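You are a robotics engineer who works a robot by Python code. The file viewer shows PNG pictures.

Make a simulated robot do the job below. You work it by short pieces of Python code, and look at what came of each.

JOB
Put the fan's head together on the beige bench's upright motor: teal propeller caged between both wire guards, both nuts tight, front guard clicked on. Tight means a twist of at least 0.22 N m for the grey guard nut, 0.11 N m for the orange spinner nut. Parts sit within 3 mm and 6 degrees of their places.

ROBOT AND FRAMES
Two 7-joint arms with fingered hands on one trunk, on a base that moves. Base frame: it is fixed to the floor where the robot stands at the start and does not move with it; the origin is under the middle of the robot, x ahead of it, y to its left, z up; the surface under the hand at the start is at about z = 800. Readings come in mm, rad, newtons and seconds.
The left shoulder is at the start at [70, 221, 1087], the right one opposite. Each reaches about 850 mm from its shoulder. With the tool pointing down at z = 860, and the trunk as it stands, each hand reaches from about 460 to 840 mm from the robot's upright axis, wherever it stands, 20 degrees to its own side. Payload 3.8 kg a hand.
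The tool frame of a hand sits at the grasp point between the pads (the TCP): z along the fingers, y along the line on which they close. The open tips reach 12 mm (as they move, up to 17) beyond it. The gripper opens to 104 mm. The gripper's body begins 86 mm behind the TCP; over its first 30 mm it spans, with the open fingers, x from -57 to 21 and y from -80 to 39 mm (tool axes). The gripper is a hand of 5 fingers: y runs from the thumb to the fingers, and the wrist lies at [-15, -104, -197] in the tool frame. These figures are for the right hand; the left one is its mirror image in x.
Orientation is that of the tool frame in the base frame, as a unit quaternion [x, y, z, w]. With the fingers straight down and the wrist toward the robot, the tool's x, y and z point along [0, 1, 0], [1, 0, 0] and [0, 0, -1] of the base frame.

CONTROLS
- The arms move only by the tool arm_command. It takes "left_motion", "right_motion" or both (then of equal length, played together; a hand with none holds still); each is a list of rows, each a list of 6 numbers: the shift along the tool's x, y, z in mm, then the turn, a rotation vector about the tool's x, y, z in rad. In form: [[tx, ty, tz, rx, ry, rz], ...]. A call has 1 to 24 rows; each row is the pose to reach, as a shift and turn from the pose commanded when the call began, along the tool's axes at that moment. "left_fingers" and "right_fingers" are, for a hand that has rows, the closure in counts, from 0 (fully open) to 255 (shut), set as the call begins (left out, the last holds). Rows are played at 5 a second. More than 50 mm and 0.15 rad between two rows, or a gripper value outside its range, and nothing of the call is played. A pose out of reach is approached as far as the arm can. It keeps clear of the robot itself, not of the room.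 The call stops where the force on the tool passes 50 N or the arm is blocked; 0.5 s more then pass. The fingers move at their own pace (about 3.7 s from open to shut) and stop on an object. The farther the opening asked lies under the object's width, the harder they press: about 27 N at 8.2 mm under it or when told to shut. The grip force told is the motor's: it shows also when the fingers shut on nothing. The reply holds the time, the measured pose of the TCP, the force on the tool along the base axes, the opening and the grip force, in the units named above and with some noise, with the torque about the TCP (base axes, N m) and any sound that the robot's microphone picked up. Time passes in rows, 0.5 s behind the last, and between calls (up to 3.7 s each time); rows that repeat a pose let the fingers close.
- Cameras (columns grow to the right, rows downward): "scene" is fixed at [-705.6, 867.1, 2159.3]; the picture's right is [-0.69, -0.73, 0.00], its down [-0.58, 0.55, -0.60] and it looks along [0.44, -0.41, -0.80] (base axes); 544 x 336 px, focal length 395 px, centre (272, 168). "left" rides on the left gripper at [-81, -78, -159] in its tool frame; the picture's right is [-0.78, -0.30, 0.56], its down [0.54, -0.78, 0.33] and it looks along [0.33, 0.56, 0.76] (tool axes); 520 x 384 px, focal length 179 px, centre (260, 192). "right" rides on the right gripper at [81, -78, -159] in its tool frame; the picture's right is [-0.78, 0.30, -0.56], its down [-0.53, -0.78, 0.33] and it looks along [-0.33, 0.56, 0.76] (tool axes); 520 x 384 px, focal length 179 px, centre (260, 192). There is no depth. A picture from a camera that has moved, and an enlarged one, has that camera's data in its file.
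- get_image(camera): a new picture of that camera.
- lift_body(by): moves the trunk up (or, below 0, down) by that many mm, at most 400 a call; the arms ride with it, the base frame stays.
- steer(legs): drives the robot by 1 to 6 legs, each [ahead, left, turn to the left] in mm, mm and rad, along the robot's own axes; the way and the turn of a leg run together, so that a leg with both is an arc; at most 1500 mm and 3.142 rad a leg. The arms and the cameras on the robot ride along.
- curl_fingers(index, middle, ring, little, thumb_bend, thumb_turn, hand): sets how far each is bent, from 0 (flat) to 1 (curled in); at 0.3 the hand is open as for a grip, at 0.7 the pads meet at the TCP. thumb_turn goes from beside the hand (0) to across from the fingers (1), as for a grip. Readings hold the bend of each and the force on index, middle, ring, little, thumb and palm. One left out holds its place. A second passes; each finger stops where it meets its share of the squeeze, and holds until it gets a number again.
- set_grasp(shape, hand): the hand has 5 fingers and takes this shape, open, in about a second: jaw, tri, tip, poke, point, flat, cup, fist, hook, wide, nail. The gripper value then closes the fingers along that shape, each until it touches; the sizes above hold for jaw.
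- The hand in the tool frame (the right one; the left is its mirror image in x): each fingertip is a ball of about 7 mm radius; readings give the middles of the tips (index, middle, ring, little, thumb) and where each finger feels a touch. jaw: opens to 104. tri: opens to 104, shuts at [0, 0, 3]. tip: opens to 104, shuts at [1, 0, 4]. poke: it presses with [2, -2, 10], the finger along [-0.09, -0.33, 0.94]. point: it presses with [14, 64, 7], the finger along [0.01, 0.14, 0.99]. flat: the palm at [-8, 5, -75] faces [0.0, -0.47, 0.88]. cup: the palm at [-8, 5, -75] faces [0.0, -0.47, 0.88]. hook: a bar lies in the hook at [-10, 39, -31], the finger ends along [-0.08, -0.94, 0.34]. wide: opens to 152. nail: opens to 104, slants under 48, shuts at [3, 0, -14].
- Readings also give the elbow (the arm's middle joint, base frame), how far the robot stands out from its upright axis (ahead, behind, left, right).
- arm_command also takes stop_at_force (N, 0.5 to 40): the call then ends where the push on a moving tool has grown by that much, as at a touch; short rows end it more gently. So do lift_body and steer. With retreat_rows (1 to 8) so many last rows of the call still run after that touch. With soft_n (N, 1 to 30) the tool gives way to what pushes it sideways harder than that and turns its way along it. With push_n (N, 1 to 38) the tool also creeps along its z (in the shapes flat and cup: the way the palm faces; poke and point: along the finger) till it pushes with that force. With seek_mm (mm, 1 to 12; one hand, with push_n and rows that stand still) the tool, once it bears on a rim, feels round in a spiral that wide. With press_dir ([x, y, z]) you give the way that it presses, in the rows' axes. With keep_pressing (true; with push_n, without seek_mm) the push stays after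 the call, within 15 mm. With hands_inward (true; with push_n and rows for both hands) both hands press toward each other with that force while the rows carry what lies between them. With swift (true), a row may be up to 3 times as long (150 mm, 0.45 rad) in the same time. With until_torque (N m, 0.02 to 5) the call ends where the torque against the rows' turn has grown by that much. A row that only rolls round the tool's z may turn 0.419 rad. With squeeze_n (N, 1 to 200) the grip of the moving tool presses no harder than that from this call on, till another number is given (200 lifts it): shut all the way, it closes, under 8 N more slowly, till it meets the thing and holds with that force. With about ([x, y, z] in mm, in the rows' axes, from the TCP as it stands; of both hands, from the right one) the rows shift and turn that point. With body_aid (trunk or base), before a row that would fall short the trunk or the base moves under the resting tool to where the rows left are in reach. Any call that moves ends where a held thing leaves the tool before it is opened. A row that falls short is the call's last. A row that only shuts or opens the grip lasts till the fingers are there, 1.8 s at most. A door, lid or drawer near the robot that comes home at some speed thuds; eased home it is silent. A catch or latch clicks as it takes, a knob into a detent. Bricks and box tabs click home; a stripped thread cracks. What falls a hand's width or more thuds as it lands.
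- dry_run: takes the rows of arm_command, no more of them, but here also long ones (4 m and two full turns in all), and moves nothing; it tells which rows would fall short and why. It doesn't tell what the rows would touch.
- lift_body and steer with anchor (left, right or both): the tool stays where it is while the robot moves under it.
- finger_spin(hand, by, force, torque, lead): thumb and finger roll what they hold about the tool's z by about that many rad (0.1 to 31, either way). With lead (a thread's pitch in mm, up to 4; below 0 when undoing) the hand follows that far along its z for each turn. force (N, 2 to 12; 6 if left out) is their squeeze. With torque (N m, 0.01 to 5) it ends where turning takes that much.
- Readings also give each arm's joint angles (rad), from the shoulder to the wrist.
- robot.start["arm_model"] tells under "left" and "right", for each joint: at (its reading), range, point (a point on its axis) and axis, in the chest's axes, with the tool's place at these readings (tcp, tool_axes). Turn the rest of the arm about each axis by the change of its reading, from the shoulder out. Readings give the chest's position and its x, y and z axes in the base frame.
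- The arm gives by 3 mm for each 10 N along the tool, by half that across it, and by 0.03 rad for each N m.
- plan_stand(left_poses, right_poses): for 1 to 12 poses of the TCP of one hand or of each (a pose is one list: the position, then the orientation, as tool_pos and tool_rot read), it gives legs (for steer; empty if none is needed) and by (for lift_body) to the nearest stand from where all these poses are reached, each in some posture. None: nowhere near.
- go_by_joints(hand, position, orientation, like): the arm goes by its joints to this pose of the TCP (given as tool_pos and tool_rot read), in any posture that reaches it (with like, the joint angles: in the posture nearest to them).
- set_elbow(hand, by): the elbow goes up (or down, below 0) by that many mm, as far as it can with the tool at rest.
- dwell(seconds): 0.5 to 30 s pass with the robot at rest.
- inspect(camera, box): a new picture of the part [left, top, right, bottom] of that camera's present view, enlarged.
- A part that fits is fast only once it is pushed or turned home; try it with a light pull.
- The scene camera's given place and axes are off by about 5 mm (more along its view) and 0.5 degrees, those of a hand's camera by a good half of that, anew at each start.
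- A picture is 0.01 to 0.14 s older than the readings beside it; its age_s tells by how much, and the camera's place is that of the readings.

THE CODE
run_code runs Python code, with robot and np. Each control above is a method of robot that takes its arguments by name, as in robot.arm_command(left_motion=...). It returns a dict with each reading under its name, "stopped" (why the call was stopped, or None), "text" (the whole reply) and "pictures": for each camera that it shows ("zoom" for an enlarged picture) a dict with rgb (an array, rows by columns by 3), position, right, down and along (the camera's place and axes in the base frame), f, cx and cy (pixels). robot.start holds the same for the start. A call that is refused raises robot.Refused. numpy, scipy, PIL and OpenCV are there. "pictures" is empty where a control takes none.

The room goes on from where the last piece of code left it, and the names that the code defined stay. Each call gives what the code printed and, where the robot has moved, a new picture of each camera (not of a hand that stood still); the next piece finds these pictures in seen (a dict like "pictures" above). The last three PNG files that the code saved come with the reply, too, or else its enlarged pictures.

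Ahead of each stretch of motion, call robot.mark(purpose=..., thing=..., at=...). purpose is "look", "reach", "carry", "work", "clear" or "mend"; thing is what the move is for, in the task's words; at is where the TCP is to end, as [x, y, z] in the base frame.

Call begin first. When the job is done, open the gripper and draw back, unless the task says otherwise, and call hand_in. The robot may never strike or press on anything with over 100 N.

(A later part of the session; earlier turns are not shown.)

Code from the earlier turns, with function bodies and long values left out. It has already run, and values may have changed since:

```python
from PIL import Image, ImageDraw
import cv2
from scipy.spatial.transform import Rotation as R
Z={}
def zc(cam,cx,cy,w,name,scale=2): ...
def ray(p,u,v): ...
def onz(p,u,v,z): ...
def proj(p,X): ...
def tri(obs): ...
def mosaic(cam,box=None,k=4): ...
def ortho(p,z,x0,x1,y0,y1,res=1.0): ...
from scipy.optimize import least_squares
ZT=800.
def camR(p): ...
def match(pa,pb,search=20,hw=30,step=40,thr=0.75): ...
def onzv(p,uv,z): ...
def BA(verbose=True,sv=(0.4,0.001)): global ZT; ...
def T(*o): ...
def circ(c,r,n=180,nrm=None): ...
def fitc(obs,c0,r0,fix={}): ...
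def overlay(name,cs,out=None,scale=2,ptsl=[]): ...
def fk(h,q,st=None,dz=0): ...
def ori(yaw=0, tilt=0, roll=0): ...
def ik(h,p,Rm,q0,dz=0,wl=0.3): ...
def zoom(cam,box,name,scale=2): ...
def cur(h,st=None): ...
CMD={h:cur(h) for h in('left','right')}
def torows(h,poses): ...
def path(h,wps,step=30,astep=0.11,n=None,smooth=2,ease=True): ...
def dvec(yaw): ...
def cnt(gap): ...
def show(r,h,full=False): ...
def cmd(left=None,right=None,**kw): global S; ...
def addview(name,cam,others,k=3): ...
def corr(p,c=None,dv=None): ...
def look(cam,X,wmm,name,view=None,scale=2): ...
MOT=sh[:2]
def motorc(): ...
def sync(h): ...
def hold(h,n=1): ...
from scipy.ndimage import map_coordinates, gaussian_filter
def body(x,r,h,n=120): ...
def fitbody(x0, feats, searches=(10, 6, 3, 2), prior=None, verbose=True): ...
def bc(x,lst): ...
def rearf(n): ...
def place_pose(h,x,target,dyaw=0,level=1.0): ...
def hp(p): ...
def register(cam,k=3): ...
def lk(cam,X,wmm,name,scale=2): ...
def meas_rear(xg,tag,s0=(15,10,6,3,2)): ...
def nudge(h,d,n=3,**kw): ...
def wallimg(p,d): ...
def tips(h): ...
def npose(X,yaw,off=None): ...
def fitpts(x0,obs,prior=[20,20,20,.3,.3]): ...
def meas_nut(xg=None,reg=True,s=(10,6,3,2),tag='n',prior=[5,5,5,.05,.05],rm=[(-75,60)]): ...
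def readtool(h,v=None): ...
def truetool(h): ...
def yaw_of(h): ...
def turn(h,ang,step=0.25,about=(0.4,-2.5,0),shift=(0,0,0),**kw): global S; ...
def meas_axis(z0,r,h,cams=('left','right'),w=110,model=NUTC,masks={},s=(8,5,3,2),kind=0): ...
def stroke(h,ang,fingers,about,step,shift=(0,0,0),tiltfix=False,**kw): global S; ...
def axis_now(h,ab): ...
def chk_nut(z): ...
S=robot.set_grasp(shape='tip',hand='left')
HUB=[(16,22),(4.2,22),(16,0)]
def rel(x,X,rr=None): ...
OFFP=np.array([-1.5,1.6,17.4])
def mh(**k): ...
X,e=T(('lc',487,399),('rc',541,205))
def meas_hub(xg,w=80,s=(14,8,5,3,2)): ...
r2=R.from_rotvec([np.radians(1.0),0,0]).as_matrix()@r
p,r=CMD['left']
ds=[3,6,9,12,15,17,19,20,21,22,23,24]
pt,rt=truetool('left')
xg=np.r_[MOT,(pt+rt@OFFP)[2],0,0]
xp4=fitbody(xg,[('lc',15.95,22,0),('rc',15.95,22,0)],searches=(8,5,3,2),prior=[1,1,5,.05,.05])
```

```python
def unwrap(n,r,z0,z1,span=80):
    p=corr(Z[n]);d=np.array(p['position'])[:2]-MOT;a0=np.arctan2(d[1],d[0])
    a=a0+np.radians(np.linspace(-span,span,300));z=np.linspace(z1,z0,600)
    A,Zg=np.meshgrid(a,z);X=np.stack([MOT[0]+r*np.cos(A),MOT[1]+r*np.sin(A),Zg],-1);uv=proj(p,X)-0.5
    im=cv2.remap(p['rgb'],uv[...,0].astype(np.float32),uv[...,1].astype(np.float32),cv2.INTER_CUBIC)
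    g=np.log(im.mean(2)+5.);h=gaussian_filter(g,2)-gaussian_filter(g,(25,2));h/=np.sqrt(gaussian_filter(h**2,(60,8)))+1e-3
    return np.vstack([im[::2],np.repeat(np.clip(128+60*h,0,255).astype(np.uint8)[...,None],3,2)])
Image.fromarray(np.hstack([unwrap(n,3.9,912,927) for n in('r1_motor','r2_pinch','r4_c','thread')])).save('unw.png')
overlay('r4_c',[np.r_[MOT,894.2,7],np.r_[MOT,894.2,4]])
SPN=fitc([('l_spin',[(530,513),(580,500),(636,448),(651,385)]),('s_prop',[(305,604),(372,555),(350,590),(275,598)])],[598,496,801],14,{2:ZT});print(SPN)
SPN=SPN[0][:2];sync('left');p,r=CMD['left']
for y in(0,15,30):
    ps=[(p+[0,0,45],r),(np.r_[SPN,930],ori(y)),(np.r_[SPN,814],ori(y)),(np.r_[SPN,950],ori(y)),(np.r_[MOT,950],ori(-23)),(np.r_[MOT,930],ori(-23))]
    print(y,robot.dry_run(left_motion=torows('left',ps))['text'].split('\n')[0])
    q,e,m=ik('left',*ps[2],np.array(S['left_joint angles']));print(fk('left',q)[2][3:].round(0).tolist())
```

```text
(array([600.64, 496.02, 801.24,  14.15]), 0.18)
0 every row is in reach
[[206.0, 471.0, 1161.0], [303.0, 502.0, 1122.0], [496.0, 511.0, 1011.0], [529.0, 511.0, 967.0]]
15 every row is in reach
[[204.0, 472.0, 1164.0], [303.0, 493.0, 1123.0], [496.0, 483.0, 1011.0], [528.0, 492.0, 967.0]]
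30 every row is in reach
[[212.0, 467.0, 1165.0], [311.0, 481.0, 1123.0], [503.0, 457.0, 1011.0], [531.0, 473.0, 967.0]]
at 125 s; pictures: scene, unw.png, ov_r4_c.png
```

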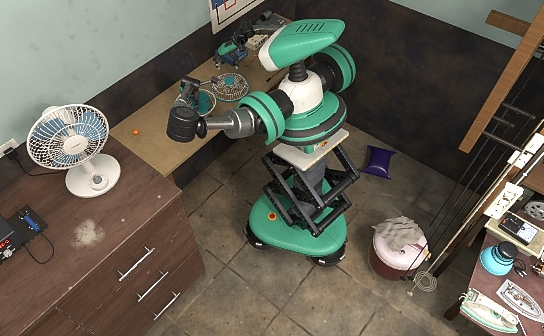

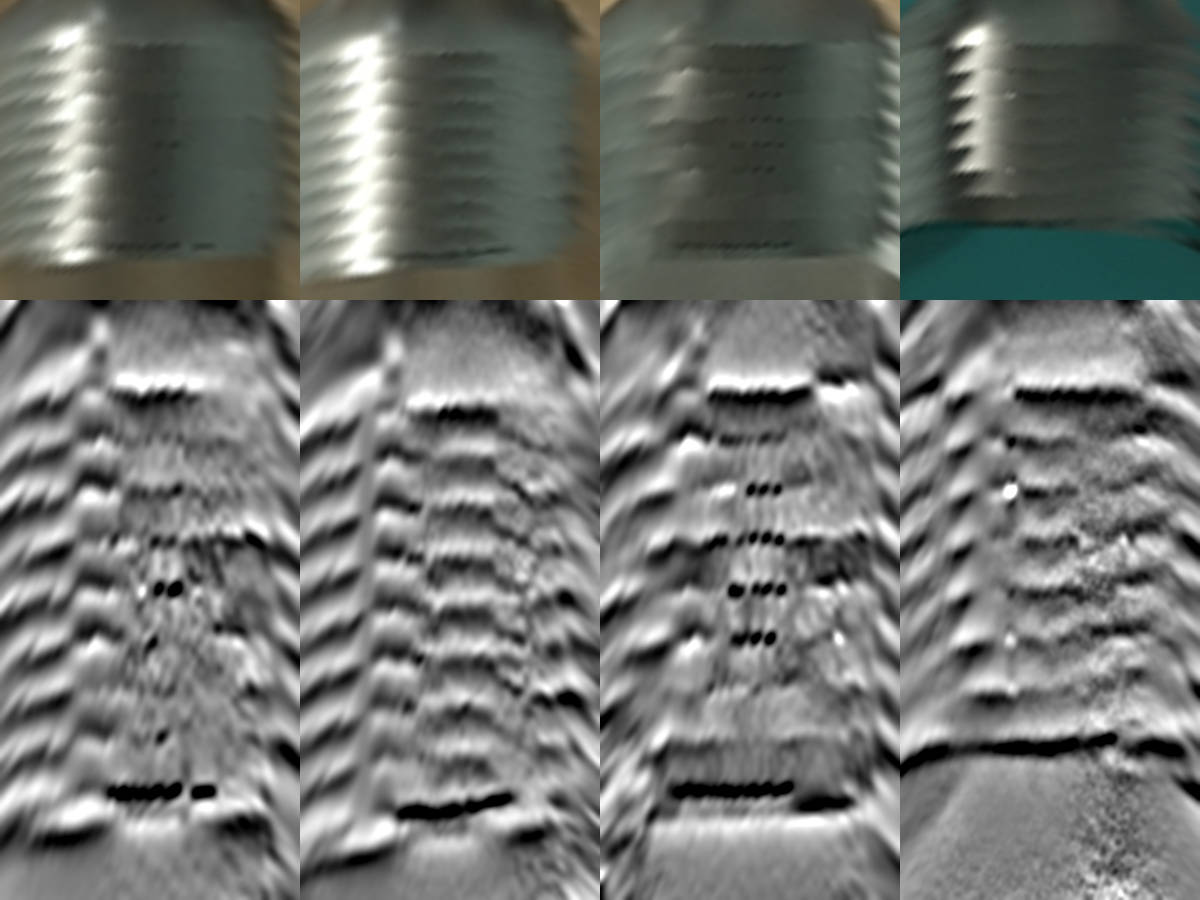

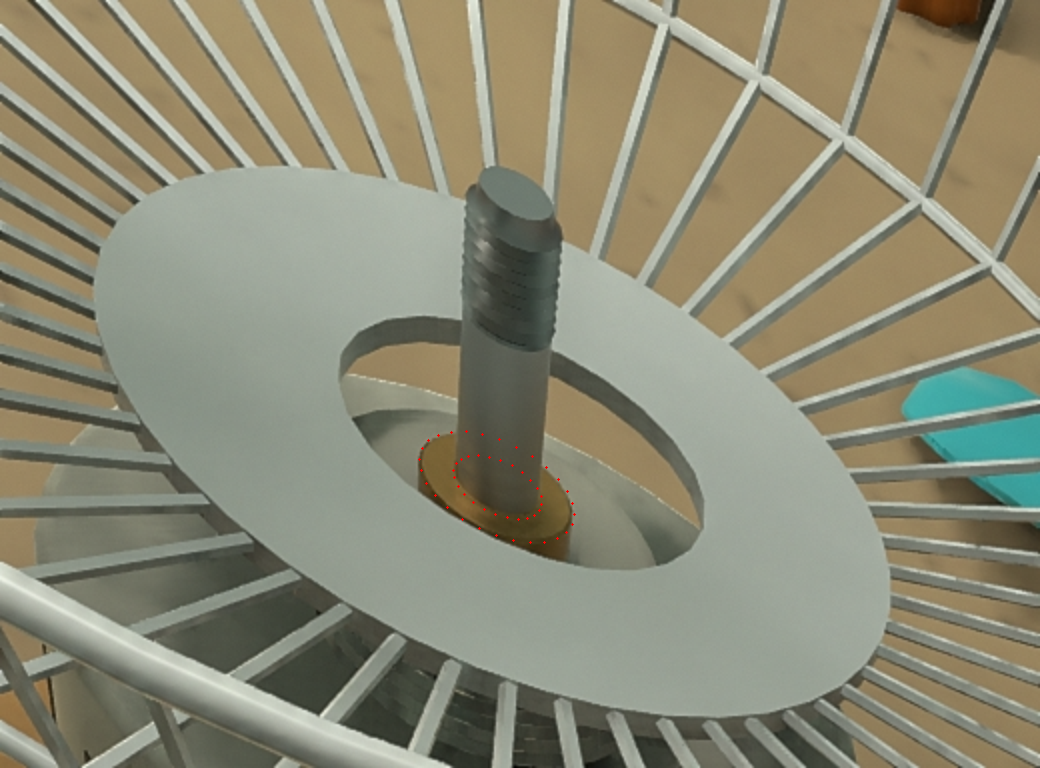

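```python
sync('left');p,r=CMD['left']
robot.mark(purpose='clear',thing='teal propeller',at=[float(v) for v in p+[0,0,40]])
cmd(left=hold('left')+path('left',[(p+[0,0,36],r)],n=4,ease=False),left_fingers=cnt(43))
robot.mark(purpose='reach',thing='orange spinner nut',at=[float(SPN[0]),float(SPN[1]),813.5])
sync('left')
cmd(left=path('left',[(np.r_[MOT+[25,45],958],ori(-16)),(np.r_[MOT+[75,150],950],ori(2)),(np.r_[SPN-[5,10],890],ori(18)),(np.r_[SPN,842],ori(18))],step=22,smooth=2))
SP=[(14.2,0),(14.2,14)]
register('left');register('right')
lk('left',np.r_[SPN,812],70,'lc');lk('right',np.r_[SPN,815],100,'rc');look('scene',np.r_[SPN,812],140,'sc')
for n in('lc','rc','sc'): overlay(n,bc(np.r_[SPN,ZT,0,0],SP),ptsl=[np.r_[SPN,ZT+20]])
print(truetool('left')[0],SPN)
```

```text
left t 127.2 stopped None pos [472.7 235.1 947.5] err [-1.2  0.5  0.6] [-0.19 -0.13  0.16]
  F [0.6, -0.9, -0.3] T [-0.01, -0.01, 0.01] gap 43.3 grip 0.1 ff [0.0, 0.0, 0.0, 0.1, 0.0, 0.0]
  tips [[-0.1, 29.0, 4.3], [8.8, -3.6, -47.0], [25.0, -6.9, -54.9], [37.4, -7.4, -62.9], [-1.1, -29.3, 2.5]] q [0.01, 2.023, 0.255, 2.243, 1.635, -0.733, 0.497] elbow [126.3, 480.7, 1213.2] chest [31.4, 0.2, 1097.4]
  * left joints allow a turn about the tool's z of : [3.316, -2.443]
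left t 131.6 stopped None pos [602.  495.8 841.9] err [ 1.36 -0.22 -0.1 ] [ 0.39  0.14 -0.18]
  F [1.7, -0.8, -0.3] T [0.01, -0.02, 0.0] gap 43.3 grip 0.0 ff [0.0, 0.0, 0.1, 0.0, 0.1, 0.1]
  tips [[-0.1, 29.0, 4.3], [8.8, -3.6, -47.0], [25.0, -6.9, -54.9], [37.4, -7.4, -62.9], [-1.1, -29.3, 2.5]] q [-0.562, 2.114, 0.271, 1.468, 1.604, -0.517, 0.702] elbow [201.6, 469.5, 1182.4] chest [31.3, 0.2, 1097.3]
  * left joints allow a turn about the tool's z of : [1.222, -1.745]
reg left 10 [-0.4  -1.11 -1.24] [-0.06  0.12 -0.03] res 0.2
reg right 301 [-0.98  0.58 -1.68] [ 0.02  0.1  -0.02] res 0.16
[599.42 495.58 842.75] [600.64 496.02]
at 132 s; pictures: scene, left, ov_lc.png, ov_rc.png, ov_sc.png
```

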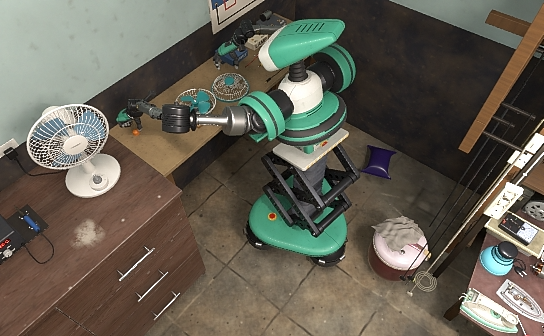

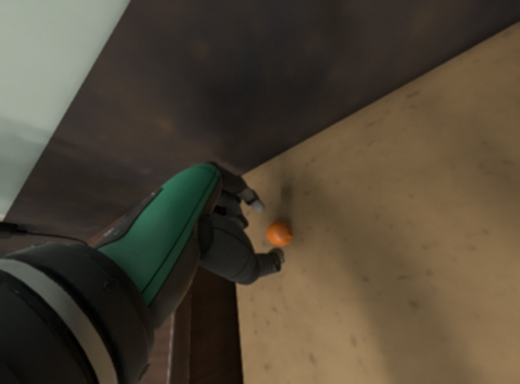

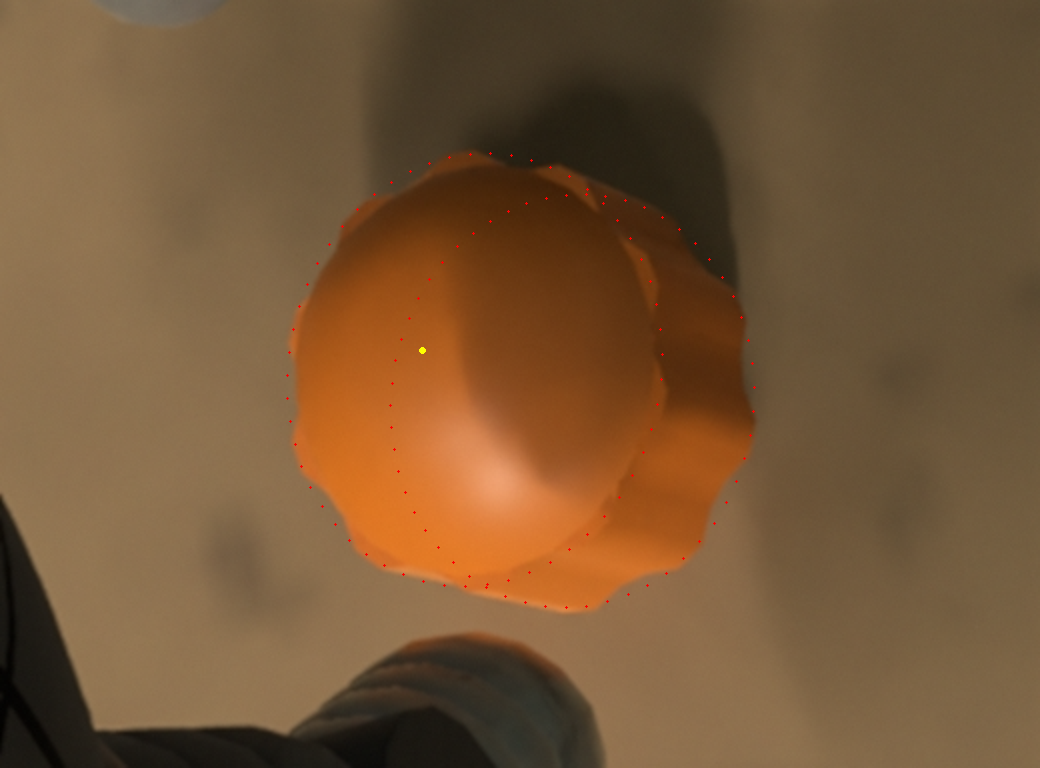

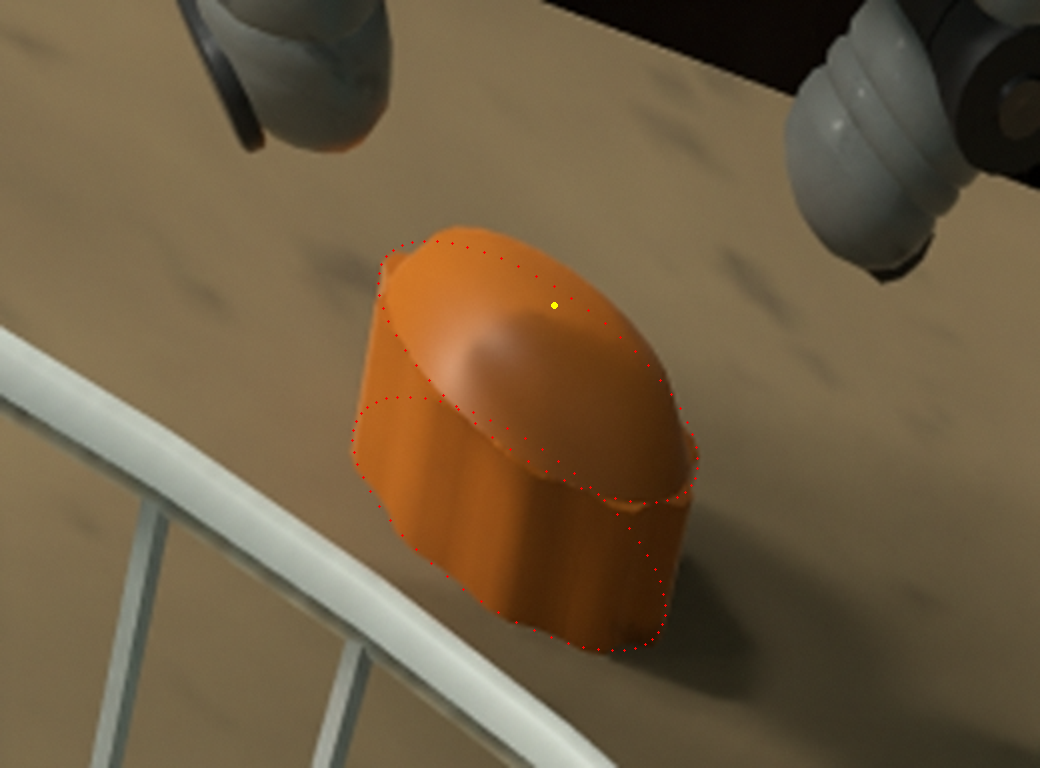

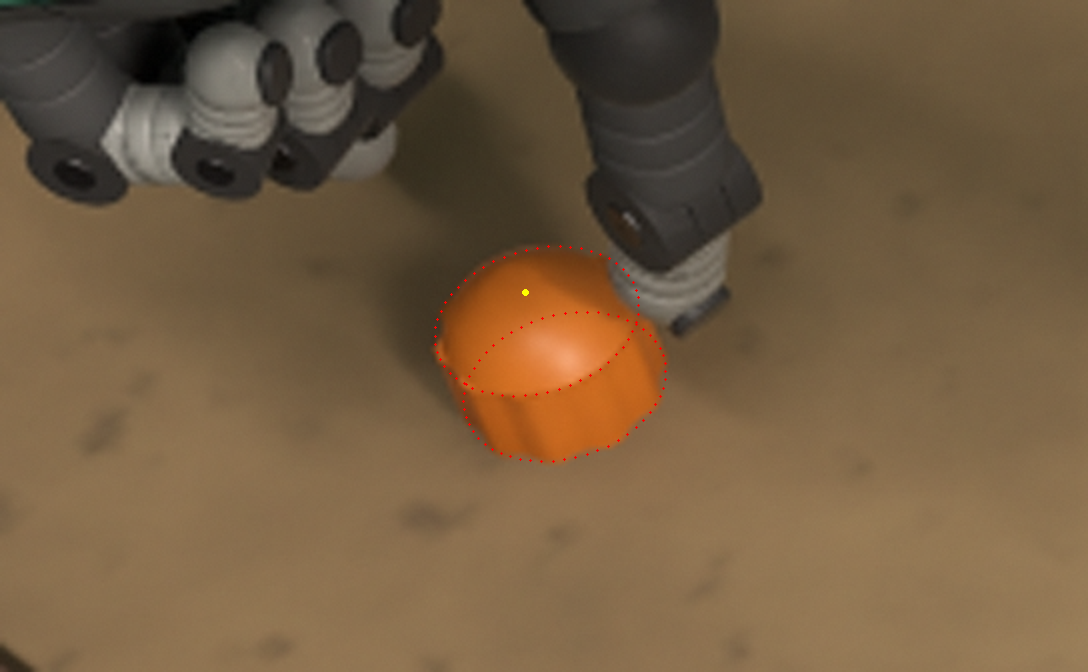

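```python
sync('left');p,r=CMD['left'];pt,_=truetool('left')
d=np.r_[SPN,ZT]-ori(18)@[-0.8,0,12.8]-pt
cmd(left=path('left',[(p+d,ori(18))],n=6),stop_at_force=3)
cmd(left=hold('left'),left_fingers=255,squeeze_n=12)
def sil_fit(x0,names,prior=[5,5,5,.1,.1]):
    # fit the convex outline of the spinner to the orange mask; directions hidden by fingers are down-weighted
    D=[];an=np.linspace(0,2*np.pi,72,endpoint=False);U=np.stack([np.cos(an),np.sin(an)],1)
    for n in names:
        hsv=cv2.cvtColor(cv2.GaussianBlur(Z[n]['rgb'],(0,0),0.8),cv2.COLOR_RGB2HSV)
        m=((hsv[...,0]>=4)&(hsv[...,0]<=18)&(hsv[...,1]>160)&(hsv[...,2]>35)).astype(np.uint8)
        k,lab,st,_=cv2.connectedComponentsWithStats(cv2.morphologyEx(m,cv2.MORPH_OPEN,np.ones((3,3),np.uint8)))
        ys,xs=np.nonzero(lab==1+st[1:,4].argmax());D.append((corr(Z[n]),(np.stack([xs,ys],1)@U.T+0.5*U.sum(1)).max(0)+0.4))
    def model(x): return np.vstack([body(x,14.1,0,60),body(x,14.1,14,60)]+[body(x,13.4*np.cos(t),14+6*np.sin(t),60) for t in(.3,.6,.9,1.2)])
    def f(x,sc):
        M=model(x);e=np.concatenate([(proj(p,M)@U.T).max(0)-s for p,s in D])
        return np.r_[np.sign(e)*np.sqrt(np.log1p((e/sc)**2)),(x-x0)/np.array(prior)]
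    x=np.array(x0,float)
    for sc in(10,4,2): x=least_squares(f,x,args=(sc,),x_scale=[1,1,1,.05,.05]).x
    print('sil',x[:3],np.degrees(x[3:]));return x
OFFS=np.array([-0.8,0.5,12.8])
def meas_spin(reg=True,xg=None,prior=[5,5,5,.1,.1]):
    if reg: register('left');register('right')
    pt,rt=truetool('left')
    if xg is None: xg=np.r_[pt+rt@OFFS,0,0]
    lk('left',xg[:3]+[0,0,9],75,'lc');lk('right',xg[:3]+[0,0,7],100,'rc')
    x=sil_fit(xg,['lc','rc'],prior)
    for n in('lc','rc'): overlay(n,bc(x,SP)+[np.r_[MOT,916.2,16],np.r_[MOT,926.2,4]])
    print('true',pt,'in tool',rt.T@(x[:3]-pt),'off',x[:2]-MOT);return x
xs1=meas_spin()
```

```text
left t 133.3 stopped None pos [602.6 496.9 812.8] err [-0.37 -0.1  -0.39] [ 0.05 -0.32  0.23]
  F [0.2, 0.0, -1.0] T [0.02, 0.01, -0.01] gap 43.3 grip 0.1 ff [0.1, 0.0, 0.0, 0.0, 0.1, 0.1]
  tips [[-0.1, 29.0, 4.3], [8.8, -3.6, -47.0], [25.0, -6.9, -54.9], [37.4, -7.4, -62.9], [-1.1, -29.3, 2.5]] q [-0.648, 2.129, 0.274, 1.443, 1.571, -0.447, 0.763] elbow [210.2, 465.4, 1172.5] chest [31.6, 0.2, 1097.3]
  * left joints allow a turn about the tool's z of : [0.0, -1.571]
left t 134.8 stopped None pos [602.6 497.  812.7] err [-0.37  0.   -0.49] [-0.04 -0.25  0.23]
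  F [-0.7, 0.1, -0.3] T [0.02, -0.02, -0.01] gap 20.0 grip 11.7 ff [11.5, 0.0, 0.0, 0.0, 11.6, 0.0]
  tips [[-0.8, 16.6, 4.2], [8.6, -3.1, -52.2], [25.4, -6.5, -59.7], [36.3, -7.5, -65.7], [-1.7, -19.6, 3.5]] q [-0.648, 2.129, 0.274, 1.443, 1.571, -0.447, 0.763] elbow [210.2, 465.4, 1172.5] chest [31.6, 0.3, 1097.3]
  * left_mean force : [0.13, -0.08, -0.07]
  * left_touch : [[0.2, 12.9, 4.6], None, None, None, [-2.9, -14.3, 3.3]]
  * right_mean force : [-0.21, 0.18, -0.18]
  * left joints allow a turn about the tool's z of : [0.0, -1.571]
reg left 17 [-0.74  0.07 -0.17] [-0.02  0.06  0.  ] res 0.11
reg right 308 [-1.23  0.49 -1.42] [ 0.03  0.1  -0.01] res 0.15
sil [601.02 494.95 802.16] [-3.34 -2.43]
true [600.66 497.   814.28] in tool [-2.07 -0.33 12.11] off [127.53 261.45]
at 135 s; pictures: scene, left, rc.png, ov_lc.png, ov_rc.png
```

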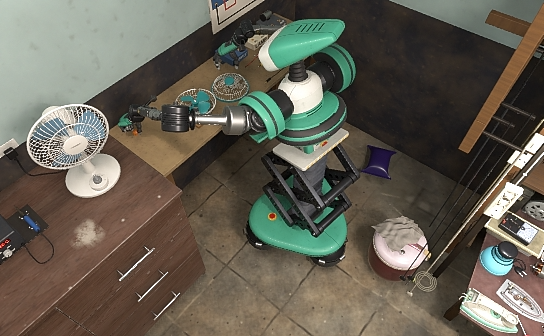

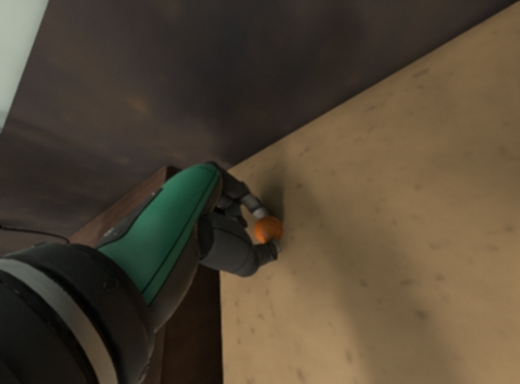

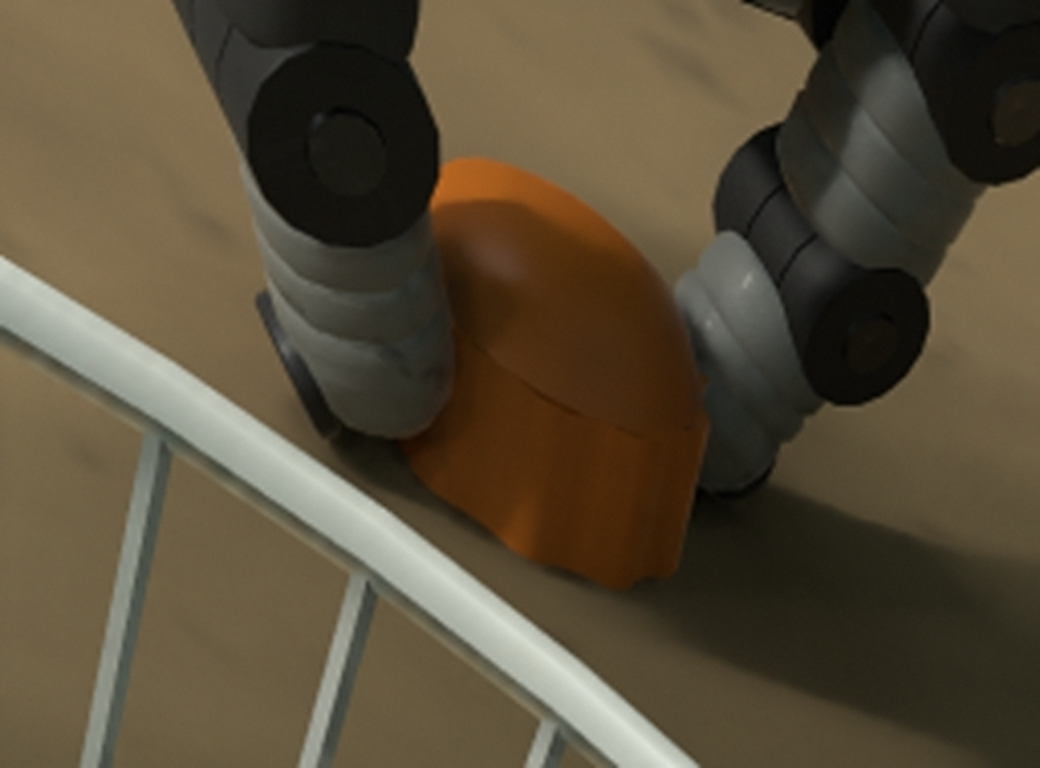

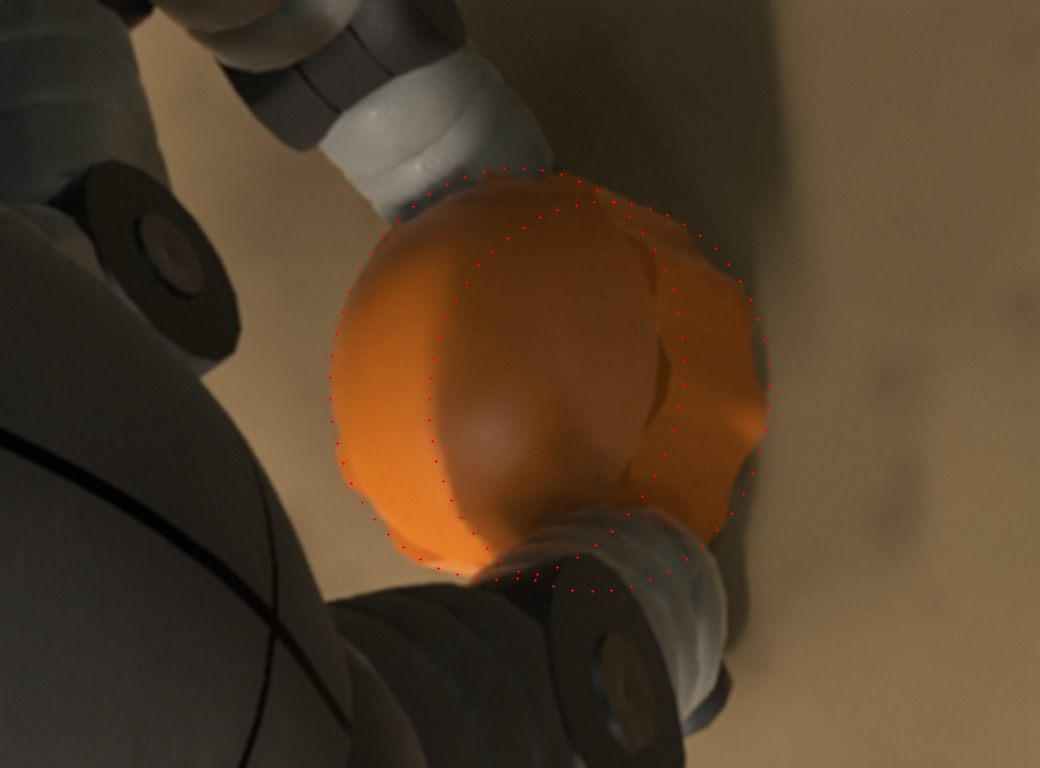

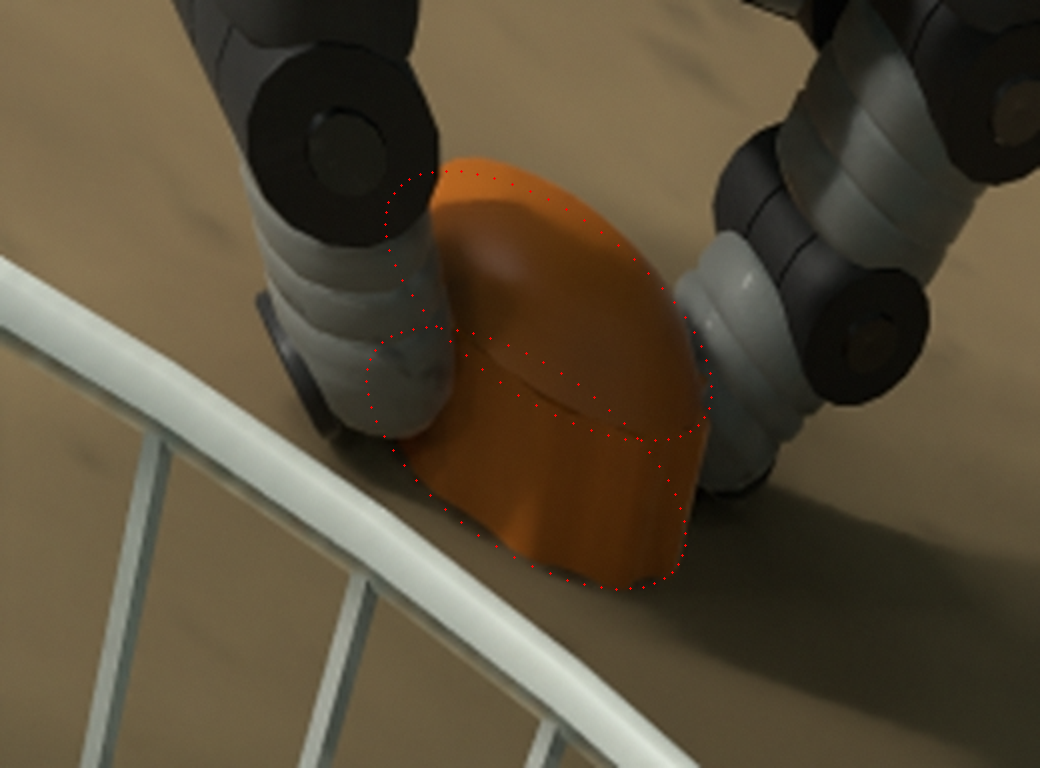

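```python
sync('left');p,r=CMD['left'];xs1=np.array([600.8,495.3,801.5,0,0])
robot.mark(purpose='carry',thing='orange spinner nut',at=[float(MOT[0]),float(MOT[1]),933.])
cmd(left=path('left',[rel(xs1,[597,490,860],ori(18)),rel(xs1,[565,425,930],ori(12)),rel(xs1,[515,320,950],ori(4)),rel(xs1,np.r_[MOT+[2,3],948],ori(0)),rel(xs1,np.r_[MOT,934],ori(0))],n=21,smooth=1)+[rel(xs1,np.r_[MOT,931.5],ori(0)),rel(xs1,np.r_[MOT,930.5],ori(0))])
OFFS=np.array([-1.6,-0.5,12.8])
xs2=meas_spin()
```

```text
left t 139.8 stopped None pos [475.5 236.1 942.7] err [0.21 0.9  1.  ] [-0.24  0.41 -0.16]
  F [-0.5, 0.0, 0.1] T [0.0, 0.0, -0.02] gap 18.7 grip 12.2 ff [11.3, 0.0, 0.1, 0.0, 11.2, 0.1]
  tips [[-0.8, 16.6, 4.2], [8.6, -1.5, -58.5], [25.9, -4.0, -66.5], [36.5, -4.9, -70.4], [-1.7, -19.6, 3.5]] q [-0.009, 2.204, 0.264, 2.306, 1.417, -0.792, 1.157] elbow [137.6, 451.0, 1253.0] chest [31.5, 0.3, 1097.3]
  * left_touch : [[-0.3, 12.8, 4.5], None, None, None, [-1.8, -13.9, 2.7]]
  * left joints allow a turn about the tool's z of : [3.665, -2.094]
reg left 297 [-1.33 -0.68  1.5 ] [-0.02  0.02 -0.04] res 0.15
reg right 309 [-1.39  0.45 -1.46] [ 0.02  0.07 -0.01] res 0.14
sil [471.55 234.69 930.6 ] [ 7.76 -0.5 ]
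true [473.25 235.94 943.9 ] in tool [-1.22 -1.61 13.31] off [-1.94  1.2 ]
at 140 s; pictures: scene, left, rc.png, ov_lc.png, ov_rc.png
```

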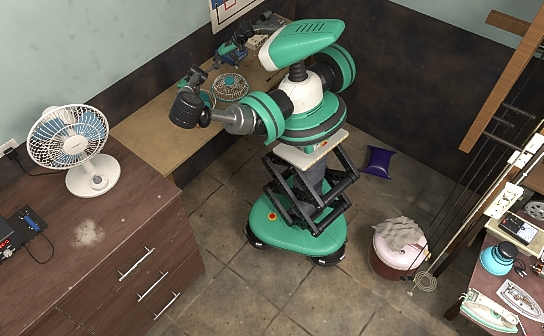

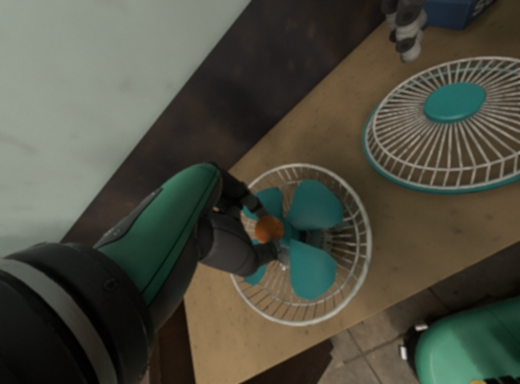

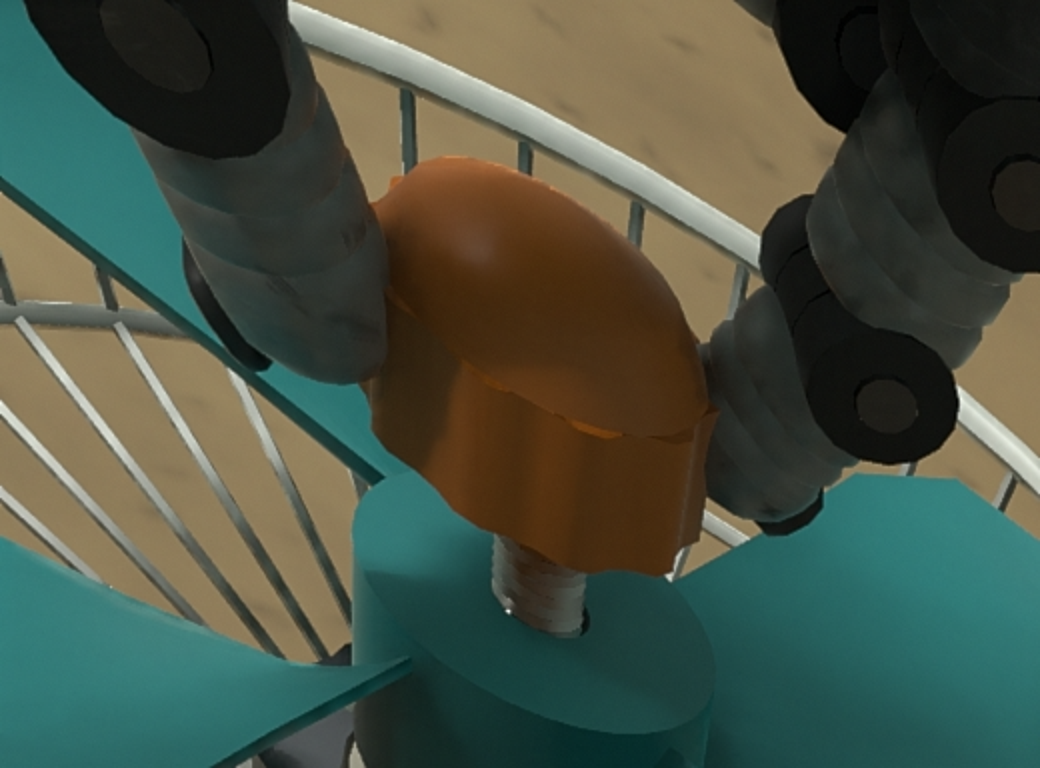

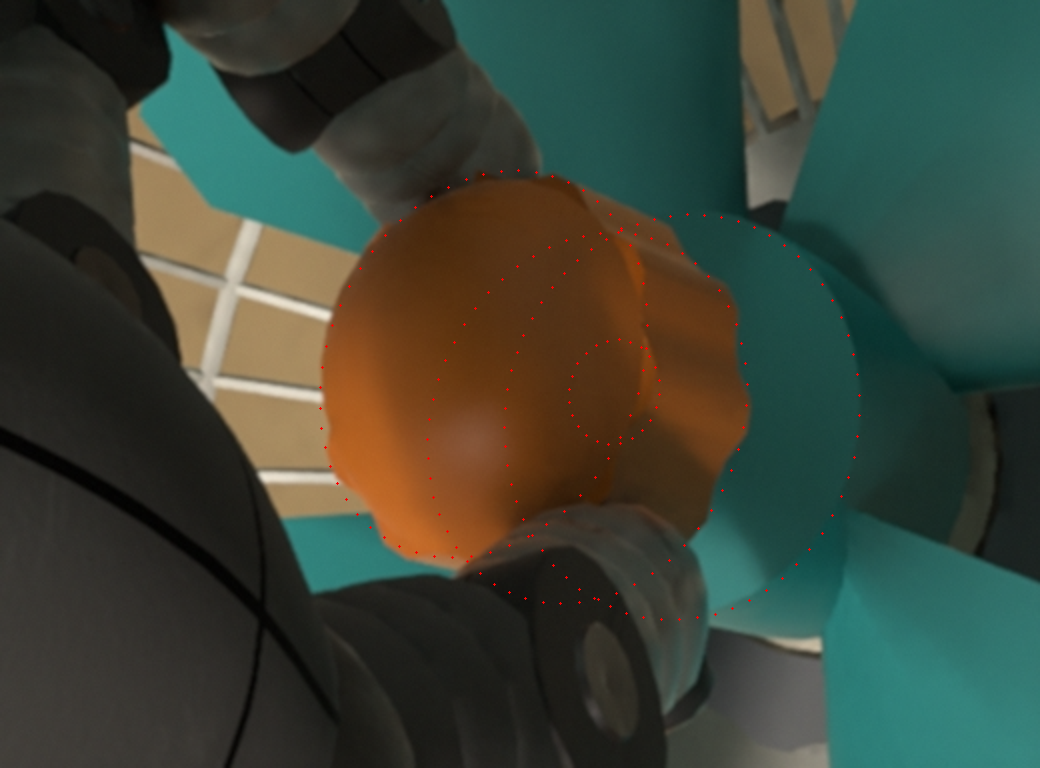

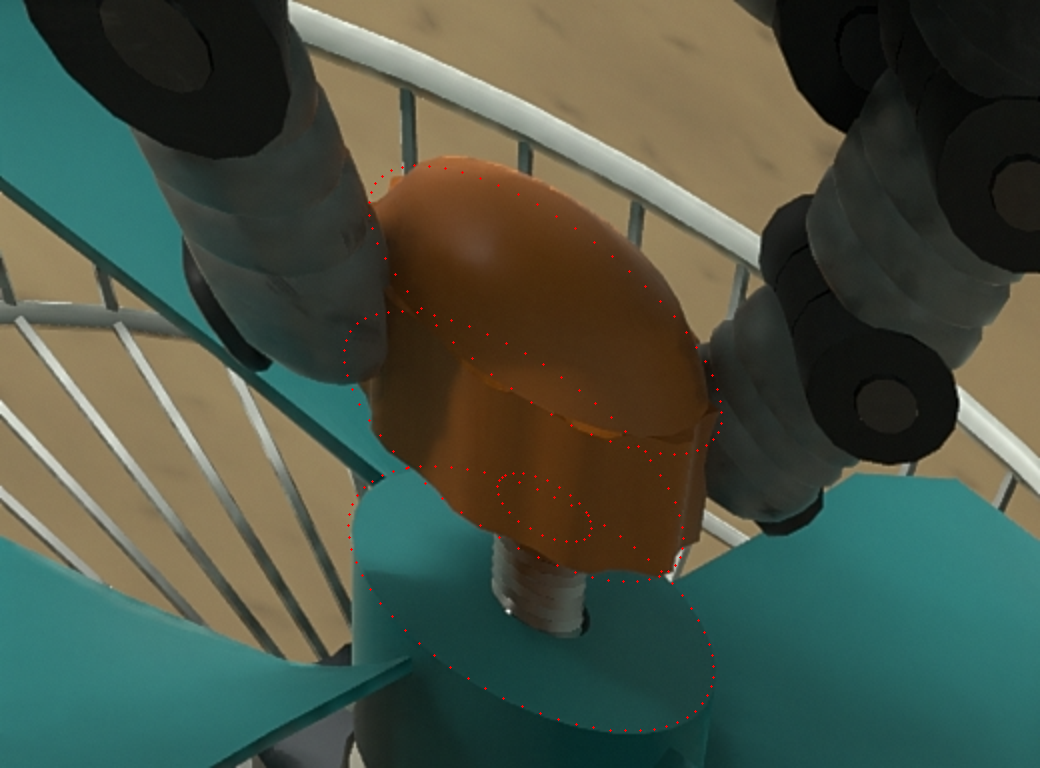

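```python
xs2=fitpts(np.r_[xs2[:3],0,0],[('rc',14.2,0,[(378,440),(478,528),(570,571),(665,576),(698,543)]),('rc',14.2,14,[(393,178),(500,388),(608,438),(680,442),(719,412)]),
('lc',14.2,0,[(668,228),(733,292),(750,415),(700,530)]),('lc',14.2,14,[(560,178),(632,250),(658,385),(330,460),(385,535),(455,568)])])
for n in('lc','rc'): overlay(n,bc(xs2,SP))
print(xs2[:2]-MOT);pt,rt=truetool('left');OFFS=rt.T@(xs2[:3]-pt);print(OFFS,rt[:,2]*57.3)
```

```text
fitpts [472.44 233.99 930.8 ] [1.26 0.32] maxres 2.02
[-1.05  0.5 ]
[-1.92 -0.72 13.11] [ -0.36  -0.14 -57.3 ]
at 140 s; pictures: ov_lc.png, ov_rc.png
```

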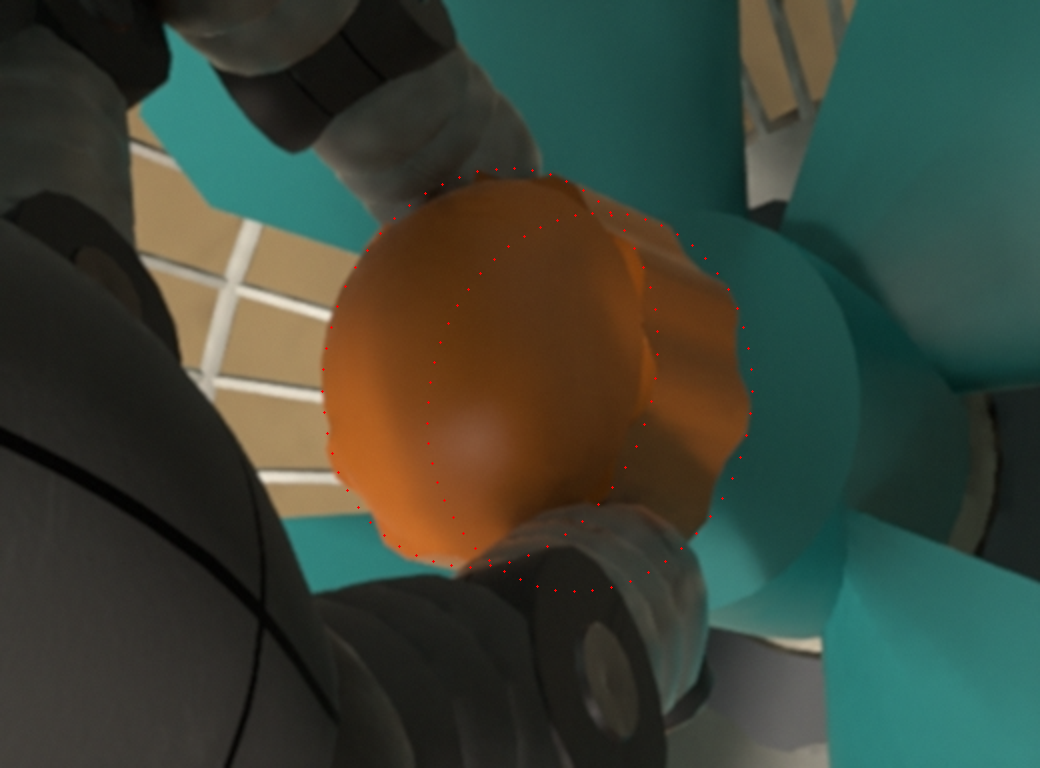

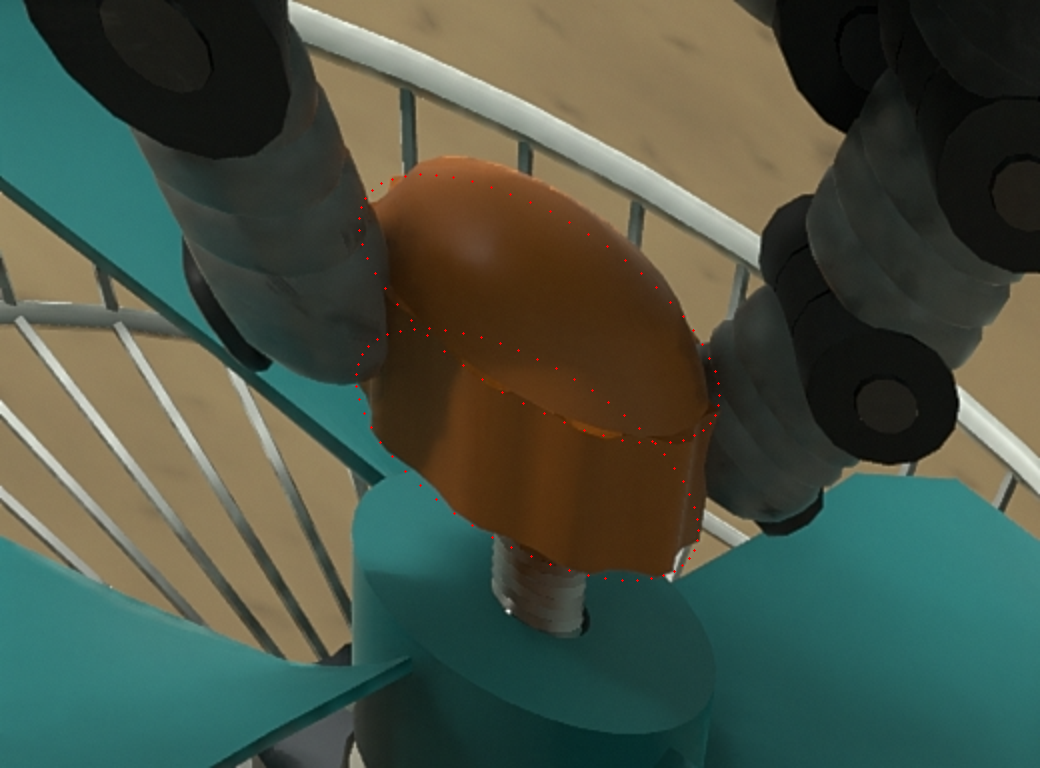

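```python
sync('left');p,r=CMD['left']
ds=np.arange(1,14,1.0)
cmd(left=[(p+np.array([1.0,-0.5,0])*min(1,d/2)+[0,0,-d],r) for d in ds],stop_at_force=3)
xs3=meas_spin(prior=[5,5,5,.005,.005])
```

```text
left t 142.6 stopped stopped in row 12 (left hand): the force on the tool changed by as much as was asked; the commanded pose now lies on the row's line, as far along as the tool got pos [476.9 234.9 932.4] err [ 0.4 -0.7  2.7] [ 0.4  -0.24 -0.08]
  F [-0.2, 0.3, -0.4] T [0.02, -0.02, -0.06] gap 19.6 grip 12.1 ff [11.7, 0.1, 0.0, 0.1, 12.0, 0.0]
  tips [[-0.2, 16.6, 4.6], [8.6, -1.5, -58.5], [25.9, -4.0, -66.5], [36.5, -4.9, -70.4], [-1.7, -20.0, 3.6]] q [-0.04, 2.211, 0.262, 2.313, 1.36, -0.777, 1.204] elbow [142.5, 453.3, 1255.2] chest [31.6, 0.3, 1097.3]
  * left_touch : [[0.7, 11.8, 4.1], None, None, None, [-3.1, -14.4, 3.5]]
  * left joints allow a turn about the tool's z of : [3.665, -2.094]
  * stopped in row 12 (left hand) : the force on the tool changed by as much as was asked; the commanded pose now lies on the row's line, as far along as the tool got
reg left 259 [-0.34 -0.01  0.94] [-0.04 -0.06 -0.04] res 0.15
reg right 332 [-1.37  0.39 -1.55] [ 0.03  0.07 -0.01] res 0.13
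sil [473.42 233.85 919.65] [0.06 0.02]
true [474.58 235.51 932.87] in tool [-1.71 -1.15 13.21] off [-0.07  0.35]
at 143 s; pictures: scene, left, rc.png, ov_lc.png, ov_rc.png
```

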